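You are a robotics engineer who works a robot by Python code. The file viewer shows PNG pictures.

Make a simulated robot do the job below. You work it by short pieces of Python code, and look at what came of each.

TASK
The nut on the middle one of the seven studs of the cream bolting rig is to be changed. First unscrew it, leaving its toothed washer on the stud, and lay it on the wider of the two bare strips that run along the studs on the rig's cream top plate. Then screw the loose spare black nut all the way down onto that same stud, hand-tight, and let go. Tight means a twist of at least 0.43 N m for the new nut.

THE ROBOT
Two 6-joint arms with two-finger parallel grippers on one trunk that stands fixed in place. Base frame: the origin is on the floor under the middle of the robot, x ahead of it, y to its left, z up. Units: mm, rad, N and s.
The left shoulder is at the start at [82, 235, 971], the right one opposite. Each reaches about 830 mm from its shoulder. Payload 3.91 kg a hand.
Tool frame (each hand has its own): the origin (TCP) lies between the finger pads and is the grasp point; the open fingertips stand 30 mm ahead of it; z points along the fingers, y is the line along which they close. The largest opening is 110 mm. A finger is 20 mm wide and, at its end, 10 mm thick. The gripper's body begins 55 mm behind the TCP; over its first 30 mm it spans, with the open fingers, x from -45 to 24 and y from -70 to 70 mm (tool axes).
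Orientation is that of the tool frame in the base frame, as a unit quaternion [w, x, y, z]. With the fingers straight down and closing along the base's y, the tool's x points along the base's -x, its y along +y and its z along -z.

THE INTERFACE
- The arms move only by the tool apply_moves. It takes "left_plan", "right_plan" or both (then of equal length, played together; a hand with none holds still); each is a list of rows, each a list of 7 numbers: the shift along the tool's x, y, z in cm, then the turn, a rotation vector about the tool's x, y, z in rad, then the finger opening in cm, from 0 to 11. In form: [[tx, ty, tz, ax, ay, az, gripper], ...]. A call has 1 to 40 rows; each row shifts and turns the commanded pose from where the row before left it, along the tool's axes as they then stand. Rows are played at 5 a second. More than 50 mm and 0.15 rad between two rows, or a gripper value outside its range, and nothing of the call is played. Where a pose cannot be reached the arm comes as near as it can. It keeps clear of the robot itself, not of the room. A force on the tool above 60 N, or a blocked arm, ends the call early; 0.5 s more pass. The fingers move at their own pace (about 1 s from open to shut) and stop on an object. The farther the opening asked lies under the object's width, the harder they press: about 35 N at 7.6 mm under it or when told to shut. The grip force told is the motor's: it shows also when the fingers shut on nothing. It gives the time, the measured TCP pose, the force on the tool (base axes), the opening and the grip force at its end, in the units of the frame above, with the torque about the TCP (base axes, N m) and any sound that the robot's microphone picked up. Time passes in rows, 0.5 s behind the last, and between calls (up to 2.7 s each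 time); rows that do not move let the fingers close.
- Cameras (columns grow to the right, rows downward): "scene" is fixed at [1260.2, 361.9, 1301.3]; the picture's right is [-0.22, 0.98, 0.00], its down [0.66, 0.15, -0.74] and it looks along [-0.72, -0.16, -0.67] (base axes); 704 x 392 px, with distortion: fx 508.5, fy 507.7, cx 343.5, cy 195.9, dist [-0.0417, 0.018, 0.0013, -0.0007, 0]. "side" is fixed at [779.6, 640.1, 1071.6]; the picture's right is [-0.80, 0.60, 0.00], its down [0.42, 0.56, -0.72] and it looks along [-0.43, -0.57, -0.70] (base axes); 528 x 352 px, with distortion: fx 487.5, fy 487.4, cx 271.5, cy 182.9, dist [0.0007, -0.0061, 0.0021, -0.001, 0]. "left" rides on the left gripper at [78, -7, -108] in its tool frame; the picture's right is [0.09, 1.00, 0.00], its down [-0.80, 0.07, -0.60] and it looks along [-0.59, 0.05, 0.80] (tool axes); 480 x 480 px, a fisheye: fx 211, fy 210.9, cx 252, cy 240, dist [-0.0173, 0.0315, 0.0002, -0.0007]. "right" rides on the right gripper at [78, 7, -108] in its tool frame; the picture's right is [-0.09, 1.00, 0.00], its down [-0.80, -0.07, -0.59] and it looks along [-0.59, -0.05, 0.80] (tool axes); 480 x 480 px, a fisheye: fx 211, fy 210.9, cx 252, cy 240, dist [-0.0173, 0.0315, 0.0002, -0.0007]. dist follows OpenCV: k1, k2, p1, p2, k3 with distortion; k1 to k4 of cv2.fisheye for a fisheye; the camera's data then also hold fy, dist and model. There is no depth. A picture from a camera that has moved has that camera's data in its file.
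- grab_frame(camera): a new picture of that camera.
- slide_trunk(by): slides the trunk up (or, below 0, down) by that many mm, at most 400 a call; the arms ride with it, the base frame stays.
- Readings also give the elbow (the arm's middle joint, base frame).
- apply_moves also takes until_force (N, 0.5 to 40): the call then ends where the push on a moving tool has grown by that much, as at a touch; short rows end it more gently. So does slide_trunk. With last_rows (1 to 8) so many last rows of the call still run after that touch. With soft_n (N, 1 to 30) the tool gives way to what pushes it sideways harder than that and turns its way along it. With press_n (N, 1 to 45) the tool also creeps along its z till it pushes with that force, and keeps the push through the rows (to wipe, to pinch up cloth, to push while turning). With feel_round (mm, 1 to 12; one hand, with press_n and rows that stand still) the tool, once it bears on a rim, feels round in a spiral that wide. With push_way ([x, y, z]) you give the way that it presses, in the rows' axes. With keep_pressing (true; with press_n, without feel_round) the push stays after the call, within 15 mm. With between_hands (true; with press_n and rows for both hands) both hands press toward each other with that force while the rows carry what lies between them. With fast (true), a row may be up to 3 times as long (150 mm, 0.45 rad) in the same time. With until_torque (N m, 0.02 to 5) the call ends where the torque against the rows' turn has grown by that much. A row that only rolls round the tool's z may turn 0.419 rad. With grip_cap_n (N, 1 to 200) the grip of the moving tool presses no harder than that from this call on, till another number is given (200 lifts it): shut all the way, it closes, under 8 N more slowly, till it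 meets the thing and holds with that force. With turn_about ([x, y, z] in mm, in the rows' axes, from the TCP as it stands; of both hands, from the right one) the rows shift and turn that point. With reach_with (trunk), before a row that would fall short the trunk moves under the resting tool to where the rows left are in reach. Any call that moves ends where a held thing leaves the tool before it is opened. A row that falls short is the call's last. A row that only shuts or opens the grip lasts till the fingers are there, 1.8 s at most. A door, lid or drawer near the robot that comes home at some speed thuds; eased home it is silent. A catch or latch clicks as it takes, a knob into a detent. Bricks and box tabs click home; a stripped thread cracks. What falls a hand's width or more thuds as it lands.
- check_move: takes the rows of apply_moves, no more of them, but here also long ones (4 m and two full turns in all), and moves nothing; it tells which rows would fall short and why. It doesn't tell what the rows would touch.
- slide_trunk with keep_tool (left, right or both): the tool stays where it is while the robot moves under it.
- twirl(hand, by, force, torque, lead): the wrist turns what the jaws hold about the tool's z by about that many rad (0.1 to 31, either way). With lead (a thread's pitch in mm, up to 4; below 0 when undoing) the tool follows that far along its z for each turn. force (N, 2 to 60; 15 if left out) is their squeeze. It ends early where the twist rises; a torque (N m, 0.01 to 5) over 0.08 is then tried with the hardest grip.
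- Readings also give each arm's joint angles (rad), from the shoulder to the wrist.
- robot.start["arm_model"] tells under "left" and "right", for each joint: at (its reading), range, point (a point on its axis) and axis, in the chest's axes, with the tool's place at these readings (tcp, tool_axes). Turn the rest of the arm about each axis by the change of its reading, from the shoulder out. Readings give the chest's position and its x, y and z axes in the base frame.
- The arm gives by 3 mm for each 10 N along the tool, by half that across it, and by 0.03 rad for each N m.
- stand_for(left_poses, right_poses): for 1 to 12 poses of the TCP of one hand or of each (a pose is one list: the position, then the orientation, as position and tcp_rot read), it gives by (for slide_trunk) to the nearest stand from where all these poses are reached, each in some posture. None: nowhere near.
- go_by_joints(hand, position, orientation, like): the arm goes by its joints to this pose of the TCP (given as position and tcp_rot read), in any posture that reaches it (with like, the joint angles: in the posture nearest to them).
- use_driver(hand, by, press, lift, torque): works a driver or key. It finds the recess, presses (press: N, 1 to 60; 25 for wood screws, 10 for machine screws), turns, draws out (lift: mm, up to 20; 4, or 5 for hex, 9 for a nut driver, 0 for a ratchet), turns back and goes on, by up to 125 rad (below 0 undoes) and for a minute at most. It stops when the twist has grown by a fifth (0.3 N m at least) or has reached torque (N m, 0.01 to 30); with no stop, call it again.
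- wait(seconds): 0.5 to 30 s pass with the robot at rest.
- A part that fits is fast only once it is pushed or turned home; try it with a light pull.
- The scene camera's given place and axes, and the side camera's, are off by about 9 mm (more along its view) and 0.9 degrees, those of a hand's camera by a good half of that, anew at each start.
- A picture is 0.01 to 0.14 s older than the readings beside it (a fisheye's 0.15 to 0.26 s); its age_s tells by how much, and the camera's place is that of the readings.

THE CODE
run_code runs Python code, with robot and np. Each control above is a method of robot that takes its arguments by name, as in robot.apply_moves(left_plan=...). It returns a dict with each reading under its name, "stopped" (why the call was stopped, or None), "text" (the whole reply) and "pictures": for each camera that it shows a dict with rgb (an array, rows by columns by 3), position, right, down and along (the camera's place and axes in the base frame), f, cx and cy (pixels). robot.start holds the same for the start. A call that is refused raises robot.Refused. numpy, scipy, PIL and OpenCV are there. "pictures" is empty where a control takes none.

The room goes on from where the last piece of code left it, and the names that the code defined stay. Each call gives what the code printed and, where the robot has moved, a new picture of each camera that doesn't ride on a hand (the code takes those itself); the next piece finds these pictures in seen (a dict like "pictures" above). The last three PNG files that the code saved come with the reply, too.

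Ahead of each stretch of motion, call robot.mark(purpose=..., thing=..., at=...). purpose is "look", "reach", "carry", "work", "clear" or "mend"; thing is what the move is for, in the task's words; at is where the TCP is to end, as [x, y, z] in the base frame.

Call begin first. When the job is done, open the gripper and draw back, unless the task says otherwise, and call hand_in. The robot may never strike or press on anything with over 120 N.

Request:
begin()

```text
The code runs in /workdir/runs/start0.
time_s: 0.0
left_position: [356.6, 393.9, 718.2]
left_tcp_rot: [-0.001, 0.0, 1.0, -0.002]
left_wrist_force: [0.7, 0.2, 0.2]
left_wrist_torque: [0.03, 0.02, 0.01]
left_width: 110.1
left_finger_force: 0.0
left_joint angles: [0.106, 1.077, 0.0, 2.239, 1.234, -1.951, 0.656]
left_elbow: [126.6, 543.3, 808.8]
right_position: [599.6, -7.4, 646.4]
right_tcp_rot: [-0.002, 0.0, 1.0, 0.0]
right_wrist_force: [0.5, -0.5, 0.2]
right_wrist_torque: [-0.03, -0.02, -0.02]
right_width: 109.9
right_finger_force: 0.0
right_joint angles: [0.86, -0.278, 0.0, 1.1, -0.112, -1.925, 0.356]
right_elbow: [335.1, -109.6, 755.5]
trunk travel left (down, up): [-466.0, 474.0]
chest position: [3.8, 2.7, 969.9]
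chest axes: [[1.0, 0.0, -0.0037], [0.0, 1.0, -0.0022], [0.0037, 0.0022, 1.0]]
at 0 s; pictures: scene, side
```

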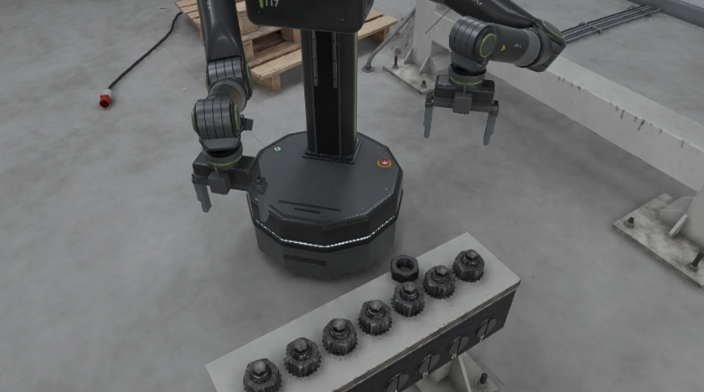

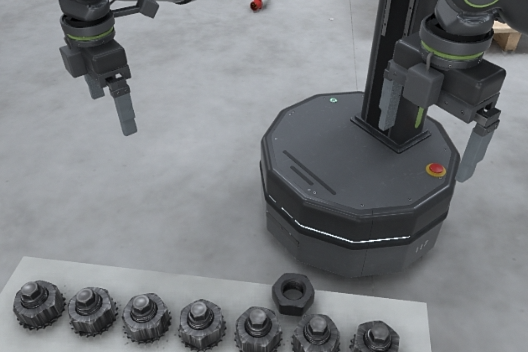

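```python
import cv2, json
from PIL import Image
print(robot.start.keys())
print(robot.start['arm_model'])
print([m for m in dir(robot) if not m.startswith('_')])
P={}
for c in ['scene','side','left','right']:
    r=robot.grab_frame(camera=c)
    P[c]=r['pictures'][c]
    print(c,{k:v for k,v in P[c].items() if k!='rgb'})
def save(img,name,crop=None,s=1):
    if crop: img=img[crop[1]:crop[3],crop[0]:crop[2]]
    img=cv2.resize(img,None,fx=s,fy=s,interpolation=cv2.INTER_CUBIC)
    Image.fromarray(img).save(name)
save(P['scene']['rgb'],'a.png',(190,210,540,392),4)
save(P['side']['rgb'],'b.png',(0,230,460,352),3)
save(np.hstack([P['left']['rgb'],P['right']['rgb']]),'c.png',None,1.6)
```

```text
dict_keys(['stopped', 'text', 'time_s', 'left_position', 'left_tcp_rot', 'left_wrist_force', 'left_wrist_torque', 'left_width', 'left_finger_force', 'left_joint angles', 'left_elbow', 'right_position', 'right_tcp_rot', 'right_wrist_force', 'right_wrist_torque', 'right_width', 'right_finger_force', 'right_joint angles', 'right_elbow', 'trunk travel left (down, up)', 'chest position', 'chest axes', 'pictures', 'arm_model'])
{'left': {'at': [0.10716, 1.07774, 0.0, 2.23996, 1.2343, -1.95128, 0.65589], 'range': [[-1.15192, 2.96706], [-0.40143, 2.56563], [0.0, 0.0], [0.03491, 2.51327], [-2.86234, 2.86234], [-2.00713, 2.00713], [-3.00197, 3.00197]], 'point': [[76.4, 162.8, 0.8], [78.2, 232.8, 1.1], [86.0, 325.3, -48.0], [124.0, 540.6, -160.3], [205.6, 501.4, -131.6], [350.3, 389.5, -57.9], [350.6, 389.7, -112.9]], 'axis': [[0.0009, -0.9684, -0.2496], [0.9939, -0.0267, 0.1073], [0.0, 0.0, 0.0], [0.082, -0.4724, -0.8775], [-0.7335, 0.5675, -0.3741], [-0.6097, -0.7926, -0.0066], [-0.0064, -0.0035, 1.0]], 'slides': [False, False, False, False, False, False, False], 'tcp': [351.5, 390.2, -247.8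], 'tool_axes': [[-1.0, 0.0, -0.0064], [-0.0001, 1.0, 0.0035], [0.0064, 0.0035, -1.0]]}, 'right': {'at': [0.8601, -0.27786, 0.0, 1.09868, -0.11135, -1.92457, 0.35517], 'range': [[-1.15192, 2.96706], [-0.40143, 2.56563], [0.0, 0.0], [0.03491, 2.51327], [-2.86234, 2.86234], [-2.00713, 2.00713], [-3.00197, 3.00197]], 'point': [[76.4, -167.2, 0.1], [89.5, -235.7, 5.8], [158.5, -198.9, -64.3], [332.5, -109.5, -213.0], [419.8, -74.8, -198.8], [592.8, -10.8, -129.2], [593.1, -10.6, -184.2]], 'axis': [[-0.0009, -0.9695, 0.2452], [-0.6496, -0.1859, -0.7372], [0.0, 0.0, 0.0], [0.3821, -0.9181, -0.1052], [0.8774, 0.3247, 0.3531], [0.3475, -0.9377, -0.0013], [0.0063, 0.0037, -1.0]], 'slides': [False, False, False, False, False, False, False], 'tcp': [594.0, -10.1, -319.2], 'tool_axes': [[-1.0, 0.0003, -0.0062], [0.0003, 1.0, 0.0037], [0.0063, 0.0037, -1.0]]}}
['Refused', 'start']
scene {'position': array([1260.2,  361.9, 1301.3]), 'right': array([-0.2191,  0.9757,  0.    ]), 'down': array([ 0.6555,  0.1472, -0.7407]), 'along': array([-0.7227, -0.1623, -0.6719]), 'f': 508.5, 'cx': 343.5, 'cy': 195.9, 'fy': 507.7, 'dist': array([-0.0417,  0.018 ,  0.0013, -0.0007,  0.    ]), 'model': 'radial', 'age_s': 0.088}
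side {'position': array([ 779.6,  640.1, 1071.6]), 'right': array([-0.7979,  0.6028,  0.    ]), 'down': array([ 0.4212,  0.5575, -0.7153]), 'along': array([-0.4312, -0.5707, -0.6988]), 'f': 487.5, 'cx': 271.5, 'cy': 182.9, 'fy': 487.4, 'dist': array([ 0.0007, -0.0061,  0.0021, -0.001 ,  0.    ]), 'model': 'radial', 'age_s': 0.086}
left {'position': array([280.3, 386. , 826.5]), 'right': array([-8.800e-02,  9.961e-01, -6.000e-04]), 'down': array([0.8014, 0.0712, 0.5937]), 'along': array([ 0.5915,  0.0517, -0.8046]), 'f': 211.0, 'cx': 252.0, 'cy': 240.0, 'fy': 210.9, 'dist': array([-0.0173,  0.0315,  0.0002, -0.0007]), 'model': 'fisheye', 'age_s': 0.254}
right {'position': array([5.200e+02, 1.000e-01, 7.554e+02]), 'right': array([ 0.0887,  0.9961, -0.0033]), 'down': array([ 0.8021, -0.0695,  0.5932]), 'along': array([ 0.5906, -0.0552, -0.8051]), 'f': 211.0, 'cx': 252.0, 'cy': 240.0, 'fy': 210.9, 'dist': array([-0.0173,  0.0315,  0.0002, -0.0007]), 'model': 'fisheye', 'age_s': 0.236}
at 0 s; pictures: a.png, b.png, c.png
```

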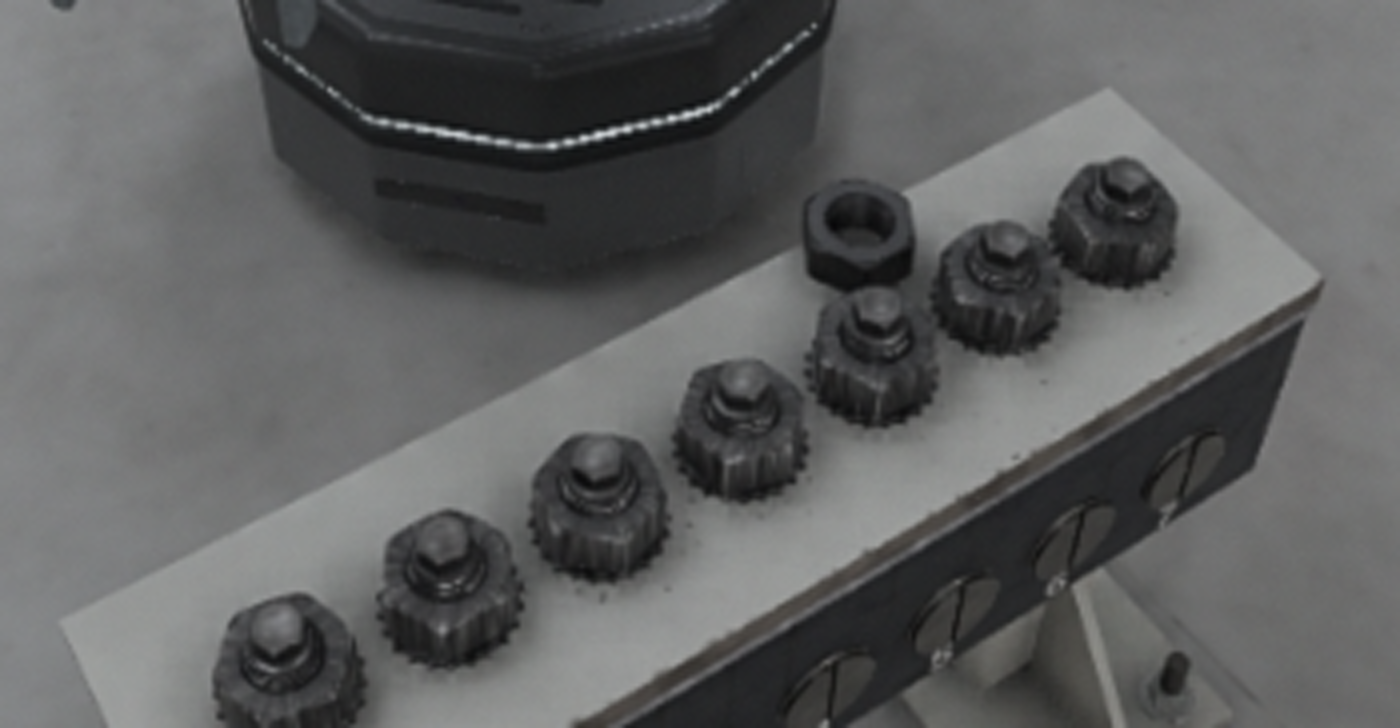

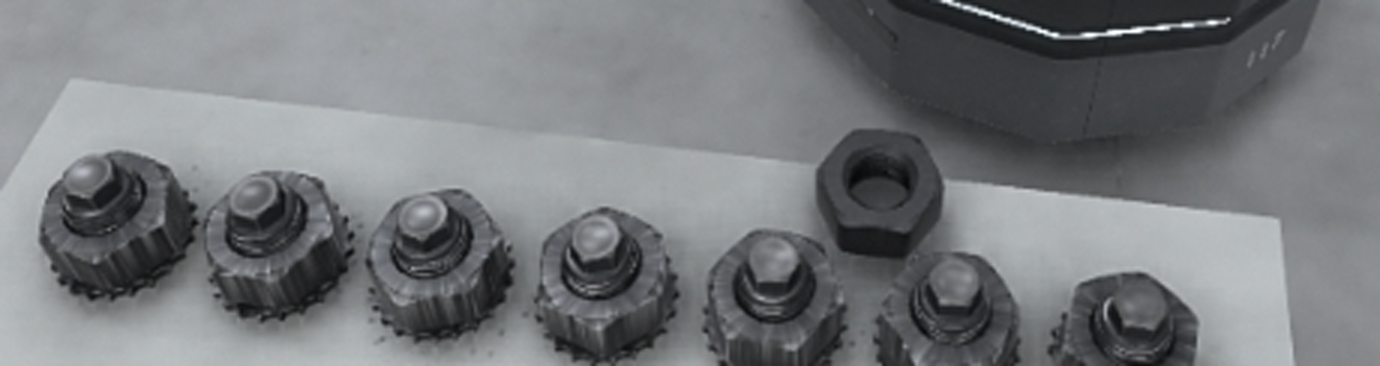

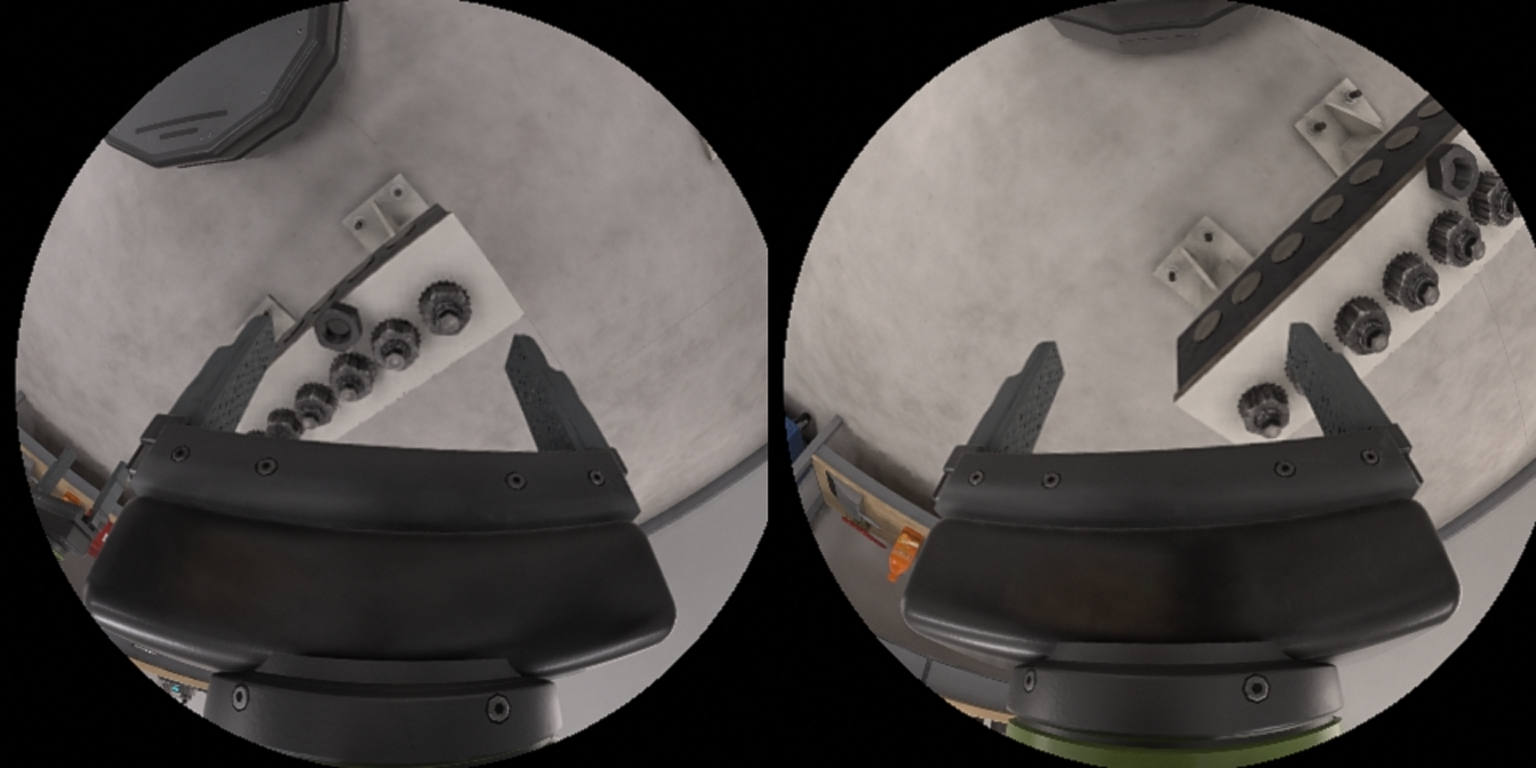

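```python
from scipy.spatial.transform import Rotation as Rot
from scipy.optimize import least_squares
def Kof(c): return np.array([[c['f'],0,c['cx']],[0,c['fy'],c['cy']],[0,0,1.]])
def Rof(c): return np.array([c['right'],c['down'],c['along']])
def ray(c,uv):
    p=np.array([[uv]],float)
    if c['model']=='fisheye': n=cv2.fisheye.undistortPoints(p,Kof(c),np.array(c['dist'],float))[0,0]
    else: n=cv2.undistortPoints(p,Kof(c),np.array(c['dist'],float))[0,0]
    d=Rof(c).T@np.array([n[0],n[1],1]); return d/np.linalg.norm(d)
def proj(c,X):
    X=np.atleast_2d(np.array(X,float)); q=(X-c['position'])@Rof(c).T
    if c['model']=='fisheye':
        r=np.hypot(q[:,0],q[:,1]); th=np.arctan2(r,q[:,2]); k=c['dist']
        td=th*(1+k[0]*th**2+k[1]*th**4+k[2]*th**6+k[3]*th**8)
        return np.c_[c['f']*td*q[:,0]/r+c['cx'],c['fy']*td*q[:,1]/r+c['cy']]
    return cv2.projectPoints(q,np.zeros(3),np.zeros(3),Kof(c),np.array(c['dist'],float))[0][:,0]
def tri(obs):
    A=np.zeros((3,3));b=np.zeros(3)
    for c,uv in obs:
        d=ray(c,uv);M=np.eye(3)-np.outer(d,d);A+=M;b+=M@c['position']
    X=np.linalg.solve(A,b)
    return X,[np.round(proj(c,X)[0]-uv,1) for c,uv in obs]
def onz(c,uv,z):
    d=ray(c,uv);return c['position']+d*(z-c['position'][2])/d[2]
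def un(p,o,s): return np.array([o[0]+(p[0]+.5)/s-.5,o[1]+(p[1]+.5)/s-.5])
sc=[(276,625),(440,540),(597,457),(744,381),(879,305),(1007,240),(1127,175),(62,625),(1108,87),(860,212)]
sd=[(88,174),(254,192),(421,214),(596,237),(774,259),(955,277),(1141,300),(70,79),(1279,217),(879,177)]
np.set_printoptions(precision=2,suppress=True)
for a,b in zip(sc,sd):
    print(tri([(P['scene'],un(a,(190,210),4)),(P['side'],un(b,(0,230),3))]))
save(P['left']['rgb'],'a.png',(140,110,340,290),6)
save(P['right']['rgb'],'b.png',(240,60,480,290),5)
```

```text
(array([823.96, 101.29, 451.35]), [array([-1.7, -3.7]), array([-1.3,  5.1])])
(array([763.31, 161.14, 450.35]), [array([-2. , -4.1]), array([-1.4,  5.9])])
(array([704.15, 223.87, 453.47]), [array([-2. , -3.9]), array([-1.2,  6. ])])
(array([643.92, 285.91, 453.64]), [array([-2., -4.]), array([-1.1,  6.4])])
(array([583.63, 346.83, 455.75]), [array([-1.9, -3.5]), array([-0.8,  6.1])])
(array([524.98, 407.34, 457.97]), [array([-2.3, -4.3]), array([-0.9,  7.7])])
(array([466.95, 468.2 , 461.35]), [array([-2.3, -4.2]), array([-0.7,  8. ])])
(array([816.5 , -19.49, 392.88]), [array([-1.7, -4.2]), array([-1.4,  5.1])])
(array([348.13, 462.02, 408.72]), [array([-1.7, -3.6]), array([-0.7,  6.5])])
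(array([505.6 , 329.26, 433.95]), [array([-1.3, -2.7]), array([-0.6,  4.5])])
at 0 s; pictures: a.png, b.png
```

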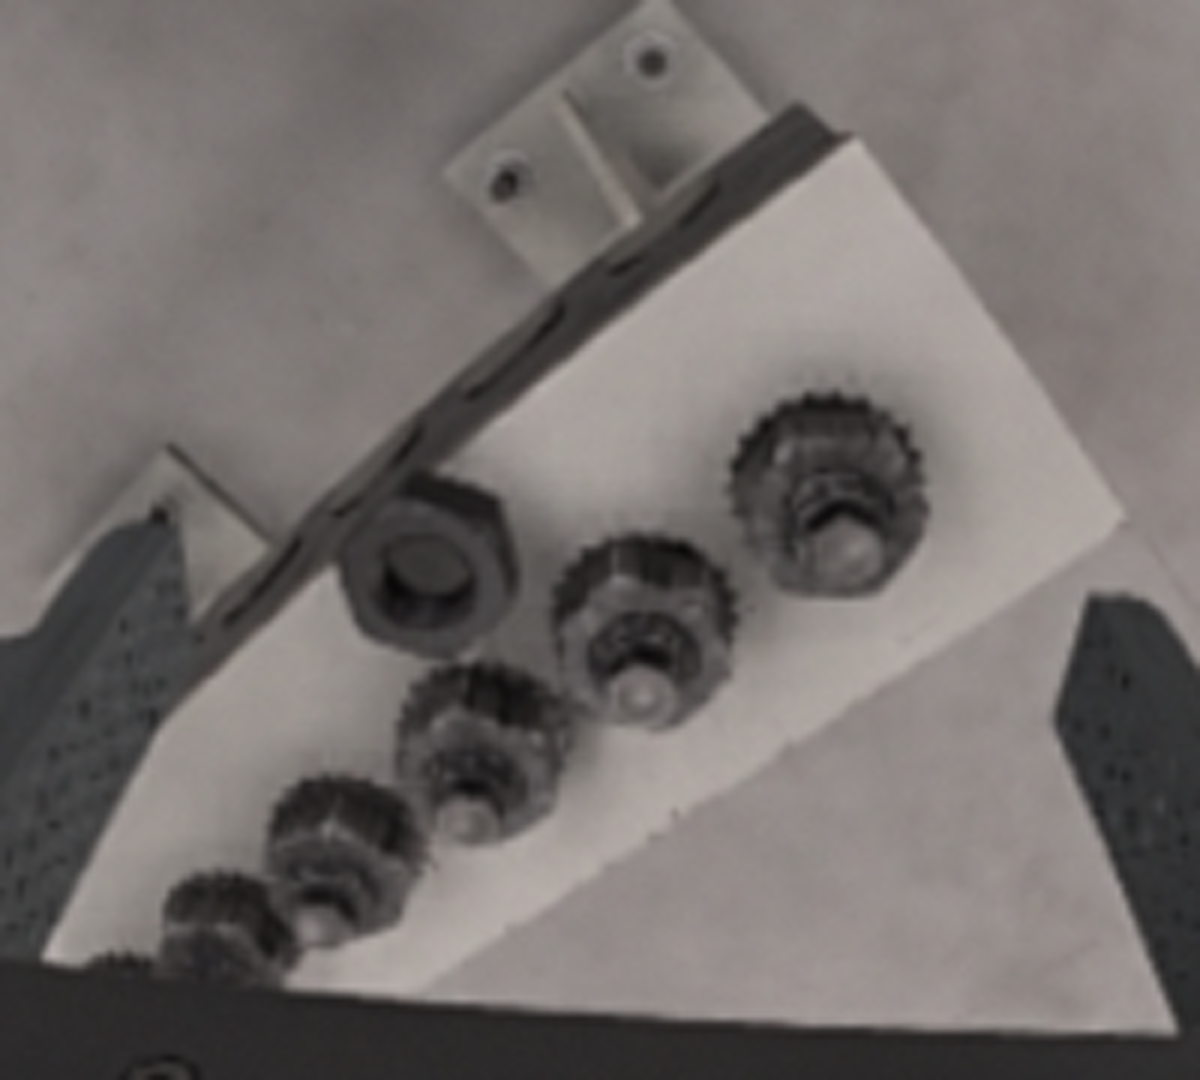

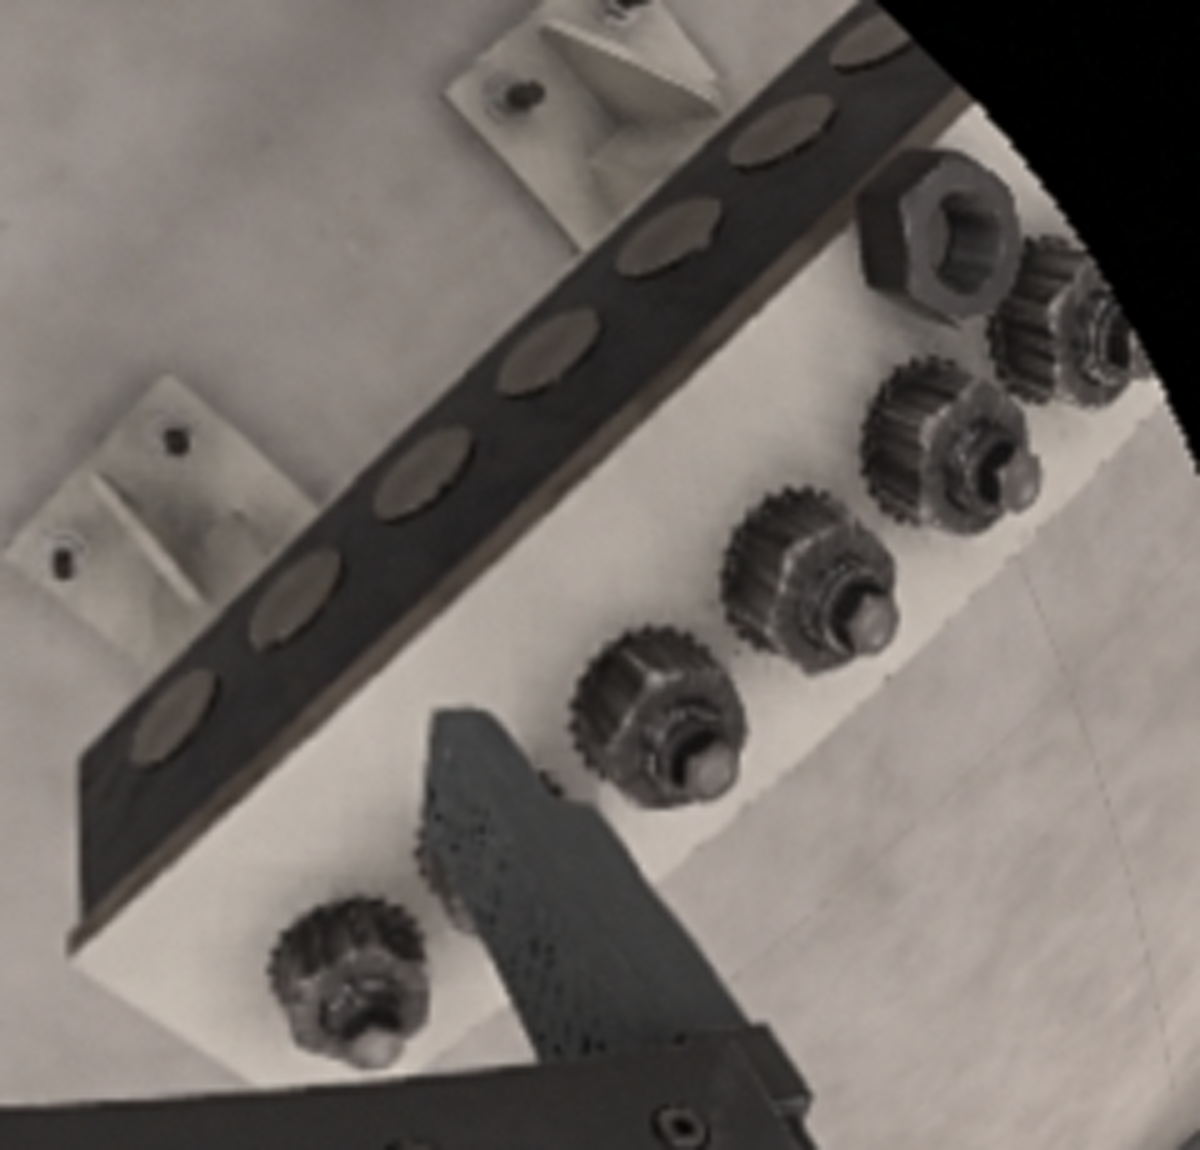

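```python
S=robot.start
def qR(q): return Rot.from_quat([q[1],q[2],q[3],q[0]]).as_matrix()
def corr(c,e):
    # e: 3 shift (camera axes), 3 rot (camera axes)
    R=Rof(c); d=dict(c); d['position']=c['position']+R.T@e[:3]
    R2=Rot.from_rotvec(e[3:]).as_matrix()@R
    d['right'],d['down'],d['along']=R2; return d
OBS=[]
names=['s1','s2','s3','s4','s5','s6','s7','cn1','cn7','sp']
for n,a,b in zip(names,sc,sd):
    OBS.append(('scene',P['scene'],n,un(a,(190,210),4))); OBS.append(('side',P['side'],n,un(b,(0,230),3)))
OBS.append(('scene',P['scene'],'cf7',un((1324,277),(190,210),4)))
for n,a in dict(s7=(845,553),s6=(639,694),s5=(466,819),s4=(317,925),cn7=(856,138),cf7=(1124,518),sp=(428,581)).items():
    OBS.append(('left',P['left'],n,un(a,(140,110),6)))
for n,a in dict(s1=(373,1048),s3=(710,772),s4=(871,625),s5=(1019,482),cn1=(72,958),sp=(968,240)).items():
    OBS.append(('right',P['right'],n,un(a,(240,60),5)))
cams=['scene','side','left','right']
def pts(m):
    x,y,zt,yaw,pit,zp,l1,l7,wn,wf,sx,sy,sz=m
    u=np.array([np.cos(yaw),np.sin(yaw),0]);v=np.array([-u[1],u[0],0]);c=np.array([x,y,0]);Z=np.array([0,0,1.])
    D={f's{i+1}':c+u*pit*(i-3)+Z*zt for i in range(7)}
    D['cn1']=c-u*l1+v*wn+Z*zp;D['cn7']=c+u*l7+v*wn+Z*zp;D['cf7']=c+u*l7-v*wf+Z*zp;D['sp']=np.array([sx,sy,sz])
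    return D
def res(p):
    D=pts(p[:13]);E={c:p[13+6*i:19+6*i] for i,c in enumerate(cams)};r=[]
    for cn,c,n,uv in OBS: r+=list((proj(corr(c,E[cn]),D[n])[0]-uv)/0.6)
    for cn in cams:
        k=1 if cn in('scene','side') else .55
        r+=list(E[cn][:3]/(k*np.array([5,5,8])))+list(E[cn][3:]/(k*0.009))
    return np.array(r)
p0=np.r_[644,286,454,2.35,85,400,330,330,90,70,505,329,434,np.zeros(24)]
f=least_squares(res,p0,x_scale='jac');sig=np.sqrt(np.diag(np.linalg.inv(f.jac.T@f.jac)))
print(f.x[:13],sig[:13],f.cost);print(f.x[13:].reshape(4,6)*[1,1,1,57.3,57.3,57.3]);print(f.fun[:-24]*.6)
fit0=f.x.copy()
save(P['side']['rgb'],'a.png',(160,262,350,352),8)
save(P['scene']['rgb'],'b.png',(340,245,470,345),10)
```

```text
[638.3  278.42 456.98   2.36  85.94 397.69 337.81 341.97  93.22  84.39
 495.24 320.59 428.  ] [2.68 2.24 3.66 0.   0.54 4.29 2.32 2.31 0.97 1.38 2.6  2.43 3.97] 19.320697484667264
[[ 0.   -4.12  6.51 -0.5   0.5  -0.14]
 [-2.31 -0.67 -5.02 -0.03 -0.21 -0.12]
 [ 2.51  1.1   3.56  0.09 -0.33  0.1 ]
 [-2.21 -0.82  0.06 -0.07  0.14  0.08]]
[-0.03  0.72 -0.24  0.02  0.56 -0.15 -0.37  0.64  0.18 -0.12  0.46  0.09
 -0.22 -0.57 -0.09 -0.62  0.05  0.18 -0.3  -0.81 -0.09 -0.71 -0.15  0.54
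 -0.22 -0.56 -0.23  0.42 -0.44 -0.59  0.22  0.16  0.19  0.08  0.02  0.33
  0.3   1.56  0.73 -0.79 -0.32  0.08 -0.3  -0.33  0.28 -0.1  -0.07 -0.02
  0.68 -0.12  0.05  0.25  0.29  0.07 -0.51  0.37  0.13 -0.19 -0.2   0.33
  0.07  0.01 -0.09 -0.24 -0.2   0.02  0.08 -0.04]
at 0 s; pictures: a.png, b.png
```

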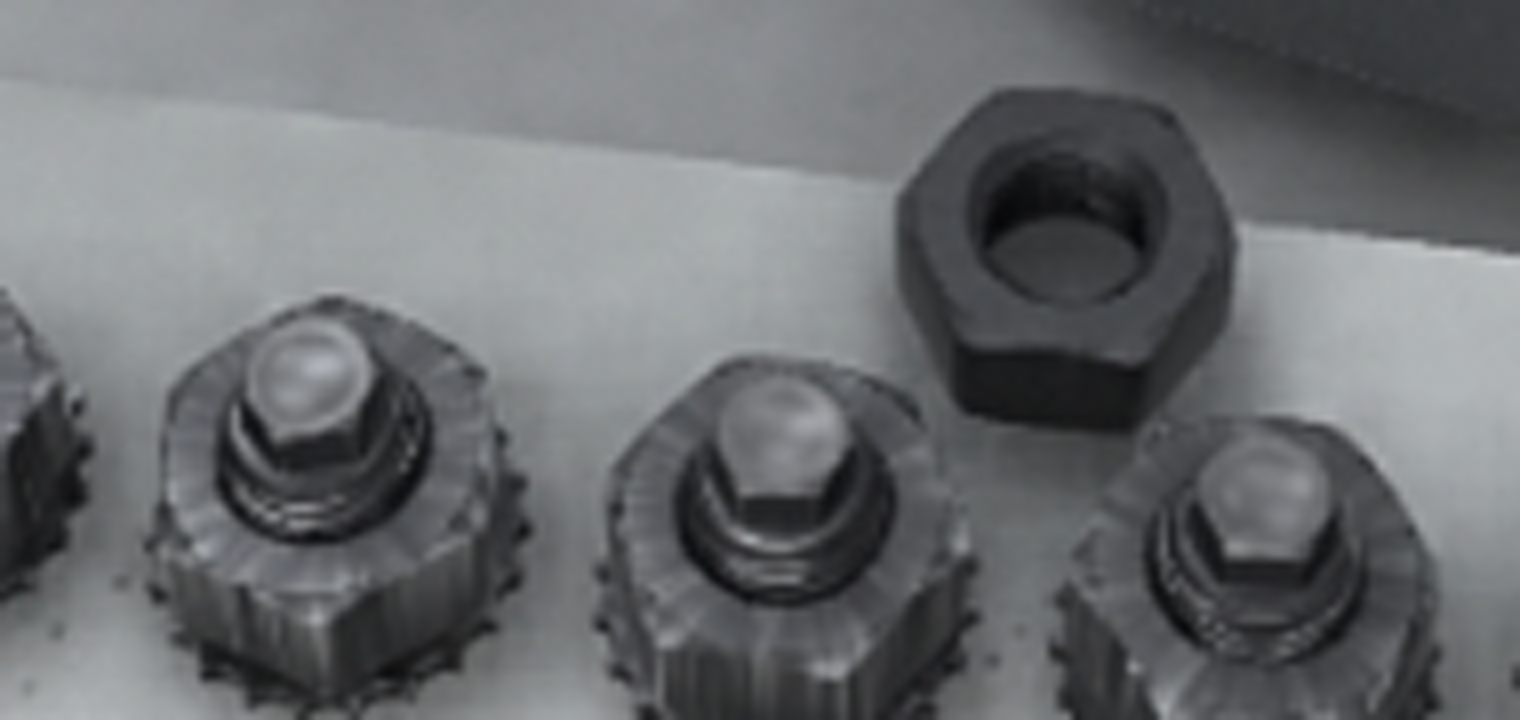

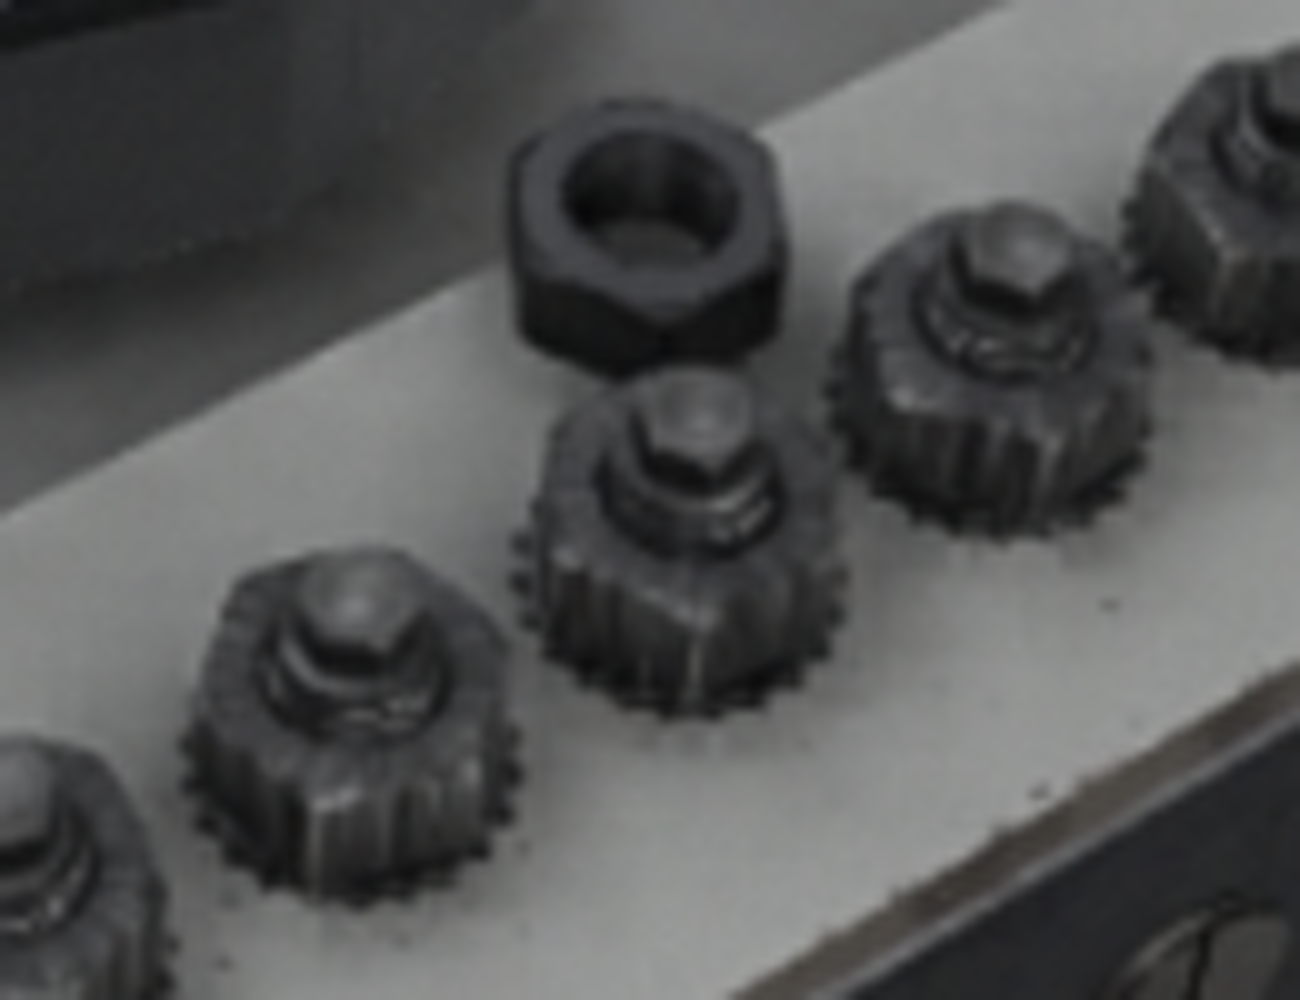

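```python
E={c:fit0[13+6*i:19+6*i] for i,c in enumerate(cams)}
C={c:corr(P[c],E[c]) for c in cams}
def fithex(obs,c0,zt,zb):
    def r(p):
        x,y,a,Rr,z1,z0=p;out=[]
        for c,uv,top in obs:
            k=a+np.arange(6)*np.pi/3
            X=np.c_[x+Rr*np.cos(k),y+Rr*np.sin(k),np.full(6,z1 if top else z0)]
            d=proj(c,X)-uv;out+=list(d[np.argmin(np.linalg.norm(d,axis=1))])
        return np.array(out)
    best=min((least_squares(r,[c0[0],c0[1],a,33,zt,zb]) for a in np.arange(0,1.04,.2)),key=lambda f:f.cost)
    x=best.x.copy();x[2]=np.degrees(x[2])%60
    return x,best.fun
o=[(C['side'],un(p,(160,262),8),1) for p in [(1000,90),(1168,100),(1238,238),(1146,366),(955,348),(897,212)]]+[(C['side'],un(p,(160,262),8),0) for p in [(952,408),(1135,427)]]
o+=[(C['scene'],un(p,(340,245),10),1) for p in [(660,322),(513,262),(510,155),(635,98),(768,145),(790,255)]]+[(C['scene'],un(p,(340,245),10),0) for p in [(520,335),(780,330)]]
print(fithex(o,(495,320),426,400))
o=[(C['side'],un(p,(160,262),8),1) for p in [(331,297),(486,373),(487,520),(328,612),(165,548),(175,400)]]+[(C['side'],un(p,(160,262),8),0) for p in [(328,698)]]
o+=[(C['scene'],un(p,(340,245),10),1) for p in [(318,812),(478,778),(510,660),(240,585),(188,715)]]+[(C['scene'],un(p,(340,245),10),0) for p in [(315,880)]]
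print(fithex(o,(638,278),430,402))
# rectified top views
yaw=fit0[3];u=np.array([np.cos(yaw),np.sin(yaw),0]);v=np.array([-u[1],u[0],0]);print(np.degrees(yaw),u,v)
def rect(c,cen,z,L=380,W=130,s=2):
    a,b=np.meshgrid(np.arange(-L,L,1/s),np.arange(W,-W,-1/s))
    X=np.array([cen[0],cen[1],z])+a[...,None]*u+b[...,None]*v
    q=proj(c,X.reshape(-1,3)).reshape(a.shape+(2,)).astype(np.float32)
    return cv2.remap(c['rgb'],q[...,0],q[...,1],cv2.INTER_CUBIC)
ims=[]
for c in cams:
    im=rect(C[c],fit0[:2],fit0[5],s=1.5).copy()
    for b in (0,fit0[8],-fit0[9]): im[int((130-b)*1.5),::4]=(255,0,0)
    ims.append(im)
save(np.vstack(ims),'a.png')
```

```text
(array([495.36, 319.69,  14.89,  34.3 , 423.55, 400.7 ]), array([-0.34, -0.54, -0.11,  0.63,  0.47,  0.39, -0.75, -0.27,  0.7 ,
       -0.72, -0.53, -1.47,  0.88, -0.25, -0.04,  0.05,  0.73,  0.67,
        1.13,  1.06, -0.14,  0.05, -0.51, -0.32,  0.11,  0.21,  0.07,
        0.89, -0.14,  0.32,  0.14, -0.05]))
(array([637.99, 278.57,  57.19,  33.06, 427.83, 402.05]), array([ 0.14,  0.51, -0.4 , -0.77, -0.47,  0.81, -0.66,  1.27,  0.17,
        0.16,  0.15, -1.48,  1.11, -0.82, -0.1 ,  0.26, -0.37,  0.12,
       -0.19, -1.18, -0.12,  0.3 ,  1.13,  0.12, -0.17,  0.69]))
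134.9906284791052 [-0.71  0.71  0.  ] [-0.71 -0.71  0.  ]
at 0 s; pictures: a.png
```

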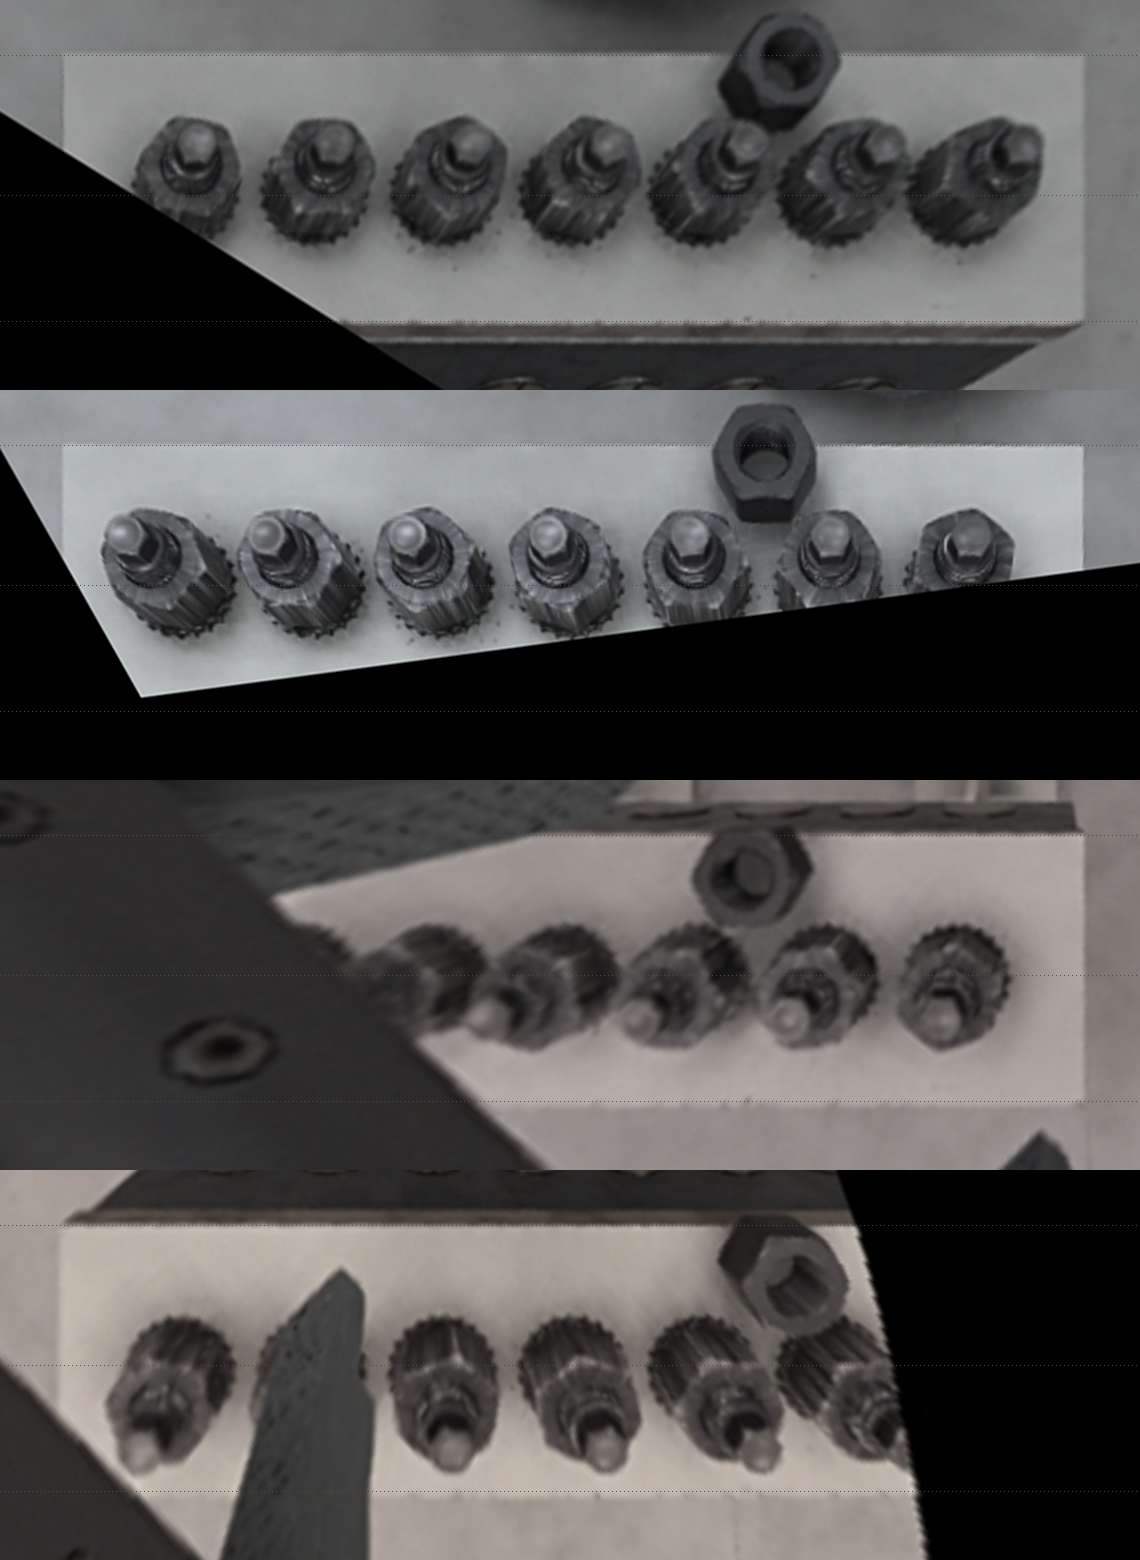

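```python
save(P['scene']['rgb'],'a.png',(410,70,515,155),10)
save(P['side']['rgb'],'b.png',(365,30,528,200),6)
AM=S['arm_model']['left']
def fk(q,chest):
    R=np.eye(3);t=np.zeros(3)
    for i in range(7):
        ax=np.array(AM['axis'][i]);
        if np.linalg.norm(ax)<.5: continue
        Ri=Rot.from_rotvec(ax/np.linalg.norm(ax)*(q[i]-AM['at'][i])).as_matrix();p=np.array(AM['point'][i])
        t=R@(p-Ri@p)+t;R=R@Ri
    A=np.array(S['chest axes']).T
    return chest+A@(R@np.array(AM['tcp'])+t),A@R@np.array(AM['tool_axes']).T
print(fk(S['left_joint angles'],np.array(S['chest position'])))
def Rdown(deg):
    a=np.radians(deg);y=np.array([np.cos(a),np.sin(a),0]);z=np.array([0,0,-1.]);return np.c_[np.cross(y,z),y,z]
def Rq(R):
    q=Rot.from_matrix(R).as_quat();return [q[3],q[0],q[1],q[2]]
def ik(p,R,dz,q0):
    ch=np.array(S['chest position'])+[0,0,dz]
    def r(q):
        a,B=fk(q,ch);return np.r_[(a-p)/200,Rot.from_matrix(B@R.T).as_rotvec(),q[2]]
    f=least_squares(r,q0);return f.x,round(f.cost,6)
for dz in (-120,-150,-180,-220):
    print(dz)
    for p,a in (((638,278,440),87),((638,278,520),87),((495,320,438),45),((495,320,438),105),((625,200,440),135)):
        print('  ',p,a,ik(np.array(p),Rdown(a),dz,np.array(S['left_joint angles'])))
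print(robot.stand_for(left_poses=[[638,278,438]+Rq(Rdown(87)),[495,320,435]+Rq(Rdown(105)),[625,200,435]+Rq(Rdown(135)),[638,278,520]+Rq(Rdown(87))])['text'])
```

```text
(array([354.2 , 392.42, 719.42]), array([[-1., -0.,  0.],
       [-0.,  1.,  0.],
       [-0.,  0., -1.]]))
-120
   (638, 278, 440) 87 (array([ 0.76,  0.23,  0.  ,  0.92,  0.23, -1.67, -0.01]), np.float64(0.0))
   (638, 278, 520) 87 (array([ 0.8 ,  0.26, -0.  ,  1.11,  0.27, -1.9 ,  0.03]), np.float64(0.0))
   (495, 320, 438) 45 (array([ 0.33,  0.33,  0.  ,  1.61,  0.34, -1.93, -0.69]), np.float64(0.0))
   (495, 320, 438) 105 (array([ 0.33,  0.33,  0.  ,  1.61,  0.34, -1.93,  0.36]), np.float64(0.0))
   (625, 200, 440) 135 (array([ 0.73,  0.08,  0.  ,  1.01,  0.12, -1.73,  0.92]), np.float64(0.0))
-150
   (638, 278, 440) 87 (array([ 0.77,  0.24, -0.  ,  1.  ,  0.25, -1.76,  0.  ]), np.float64(0.0))
   (638, 278, 520) 87 (array([ 0.83,  0.28,  0.  ,  1.16,  0.29, -1.98,  0.04]), np.float64(0.0))
   (495, 320, 438) 45 (array([ 0.36,  0.35, -0.  ,  1.68,  0.38, -2.01, -0.65]), np.float64(0.0))
   (495, 320, 438) 105 (array([ 0.36,  0.35,  0.  ,  1.68,  0.38, -2.01,  0.4 ]), np.float64(0.0))
   (625, 200, 440) 135 (array([ 0.75,  0.09,  0.  ,  1.09,  0.13, -1.82,  0.93]), np.float64(0.0))
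-180
   (638, 278, 440) 87 (array([ 0.79,  0.25, -0.  ,  1.07,  0.26, -1.85,  0.02]), np.float64(0.0))
   (638, 278, 520) 87 (array([ 0.86,  0.29,  0.  ,  1.19,  0.31, -2.04,  0.06]), np.float64(0.0))
   (495, 320, 438) 45 (array([ 0.39,  0.38, -0.  ,  1.73,  0.43, -2.09, -0.61]), np.float64(0.0))
   (495, 320, 438) 105 (array([ 0.39,  0.38, -0.  ,  1.73,  0.43, -2.09,  0.43]), np.float64(0.0))
   (625, 200, 440) 135 (array([ 0.77,  0.1 ,  0.  ,  1.16,  0.15, -1.9 ,  0.94]), np.float64(0.0))
-220
   (638, 278, 440) 87 (array([ 0.82,  0.27, -0.  ,  1.14,  0.29, -1.95,  0.04]), np.float64(0.0))
   (638, 278, 520) 87 (array([ 0.92,  0.32, -0.  ,  1.22,  0.34, -2.13,  0.08]), np.float64(0.0))
   (495, 320, 438) 45 (array([ 0.44,  0.42, -0.  ,  1.79,  0.5 , -2.19, -0.55]), np.float64(0.0))
   (495, 320, 438) 105 (array([ 0.44,  0.42,  0.  ,  1.79,  0.5 , -2.19,  0.49]), np.float64(0.0))
   (625, 200, 440) 135 (array([ 0.81,  0.11,  0.  ,  1.22,  0.17, -2.01,  0.96]), np.float64(0.0))
by: -100.0
at 0 s; pictures: scene, side, a.png, b.png
```

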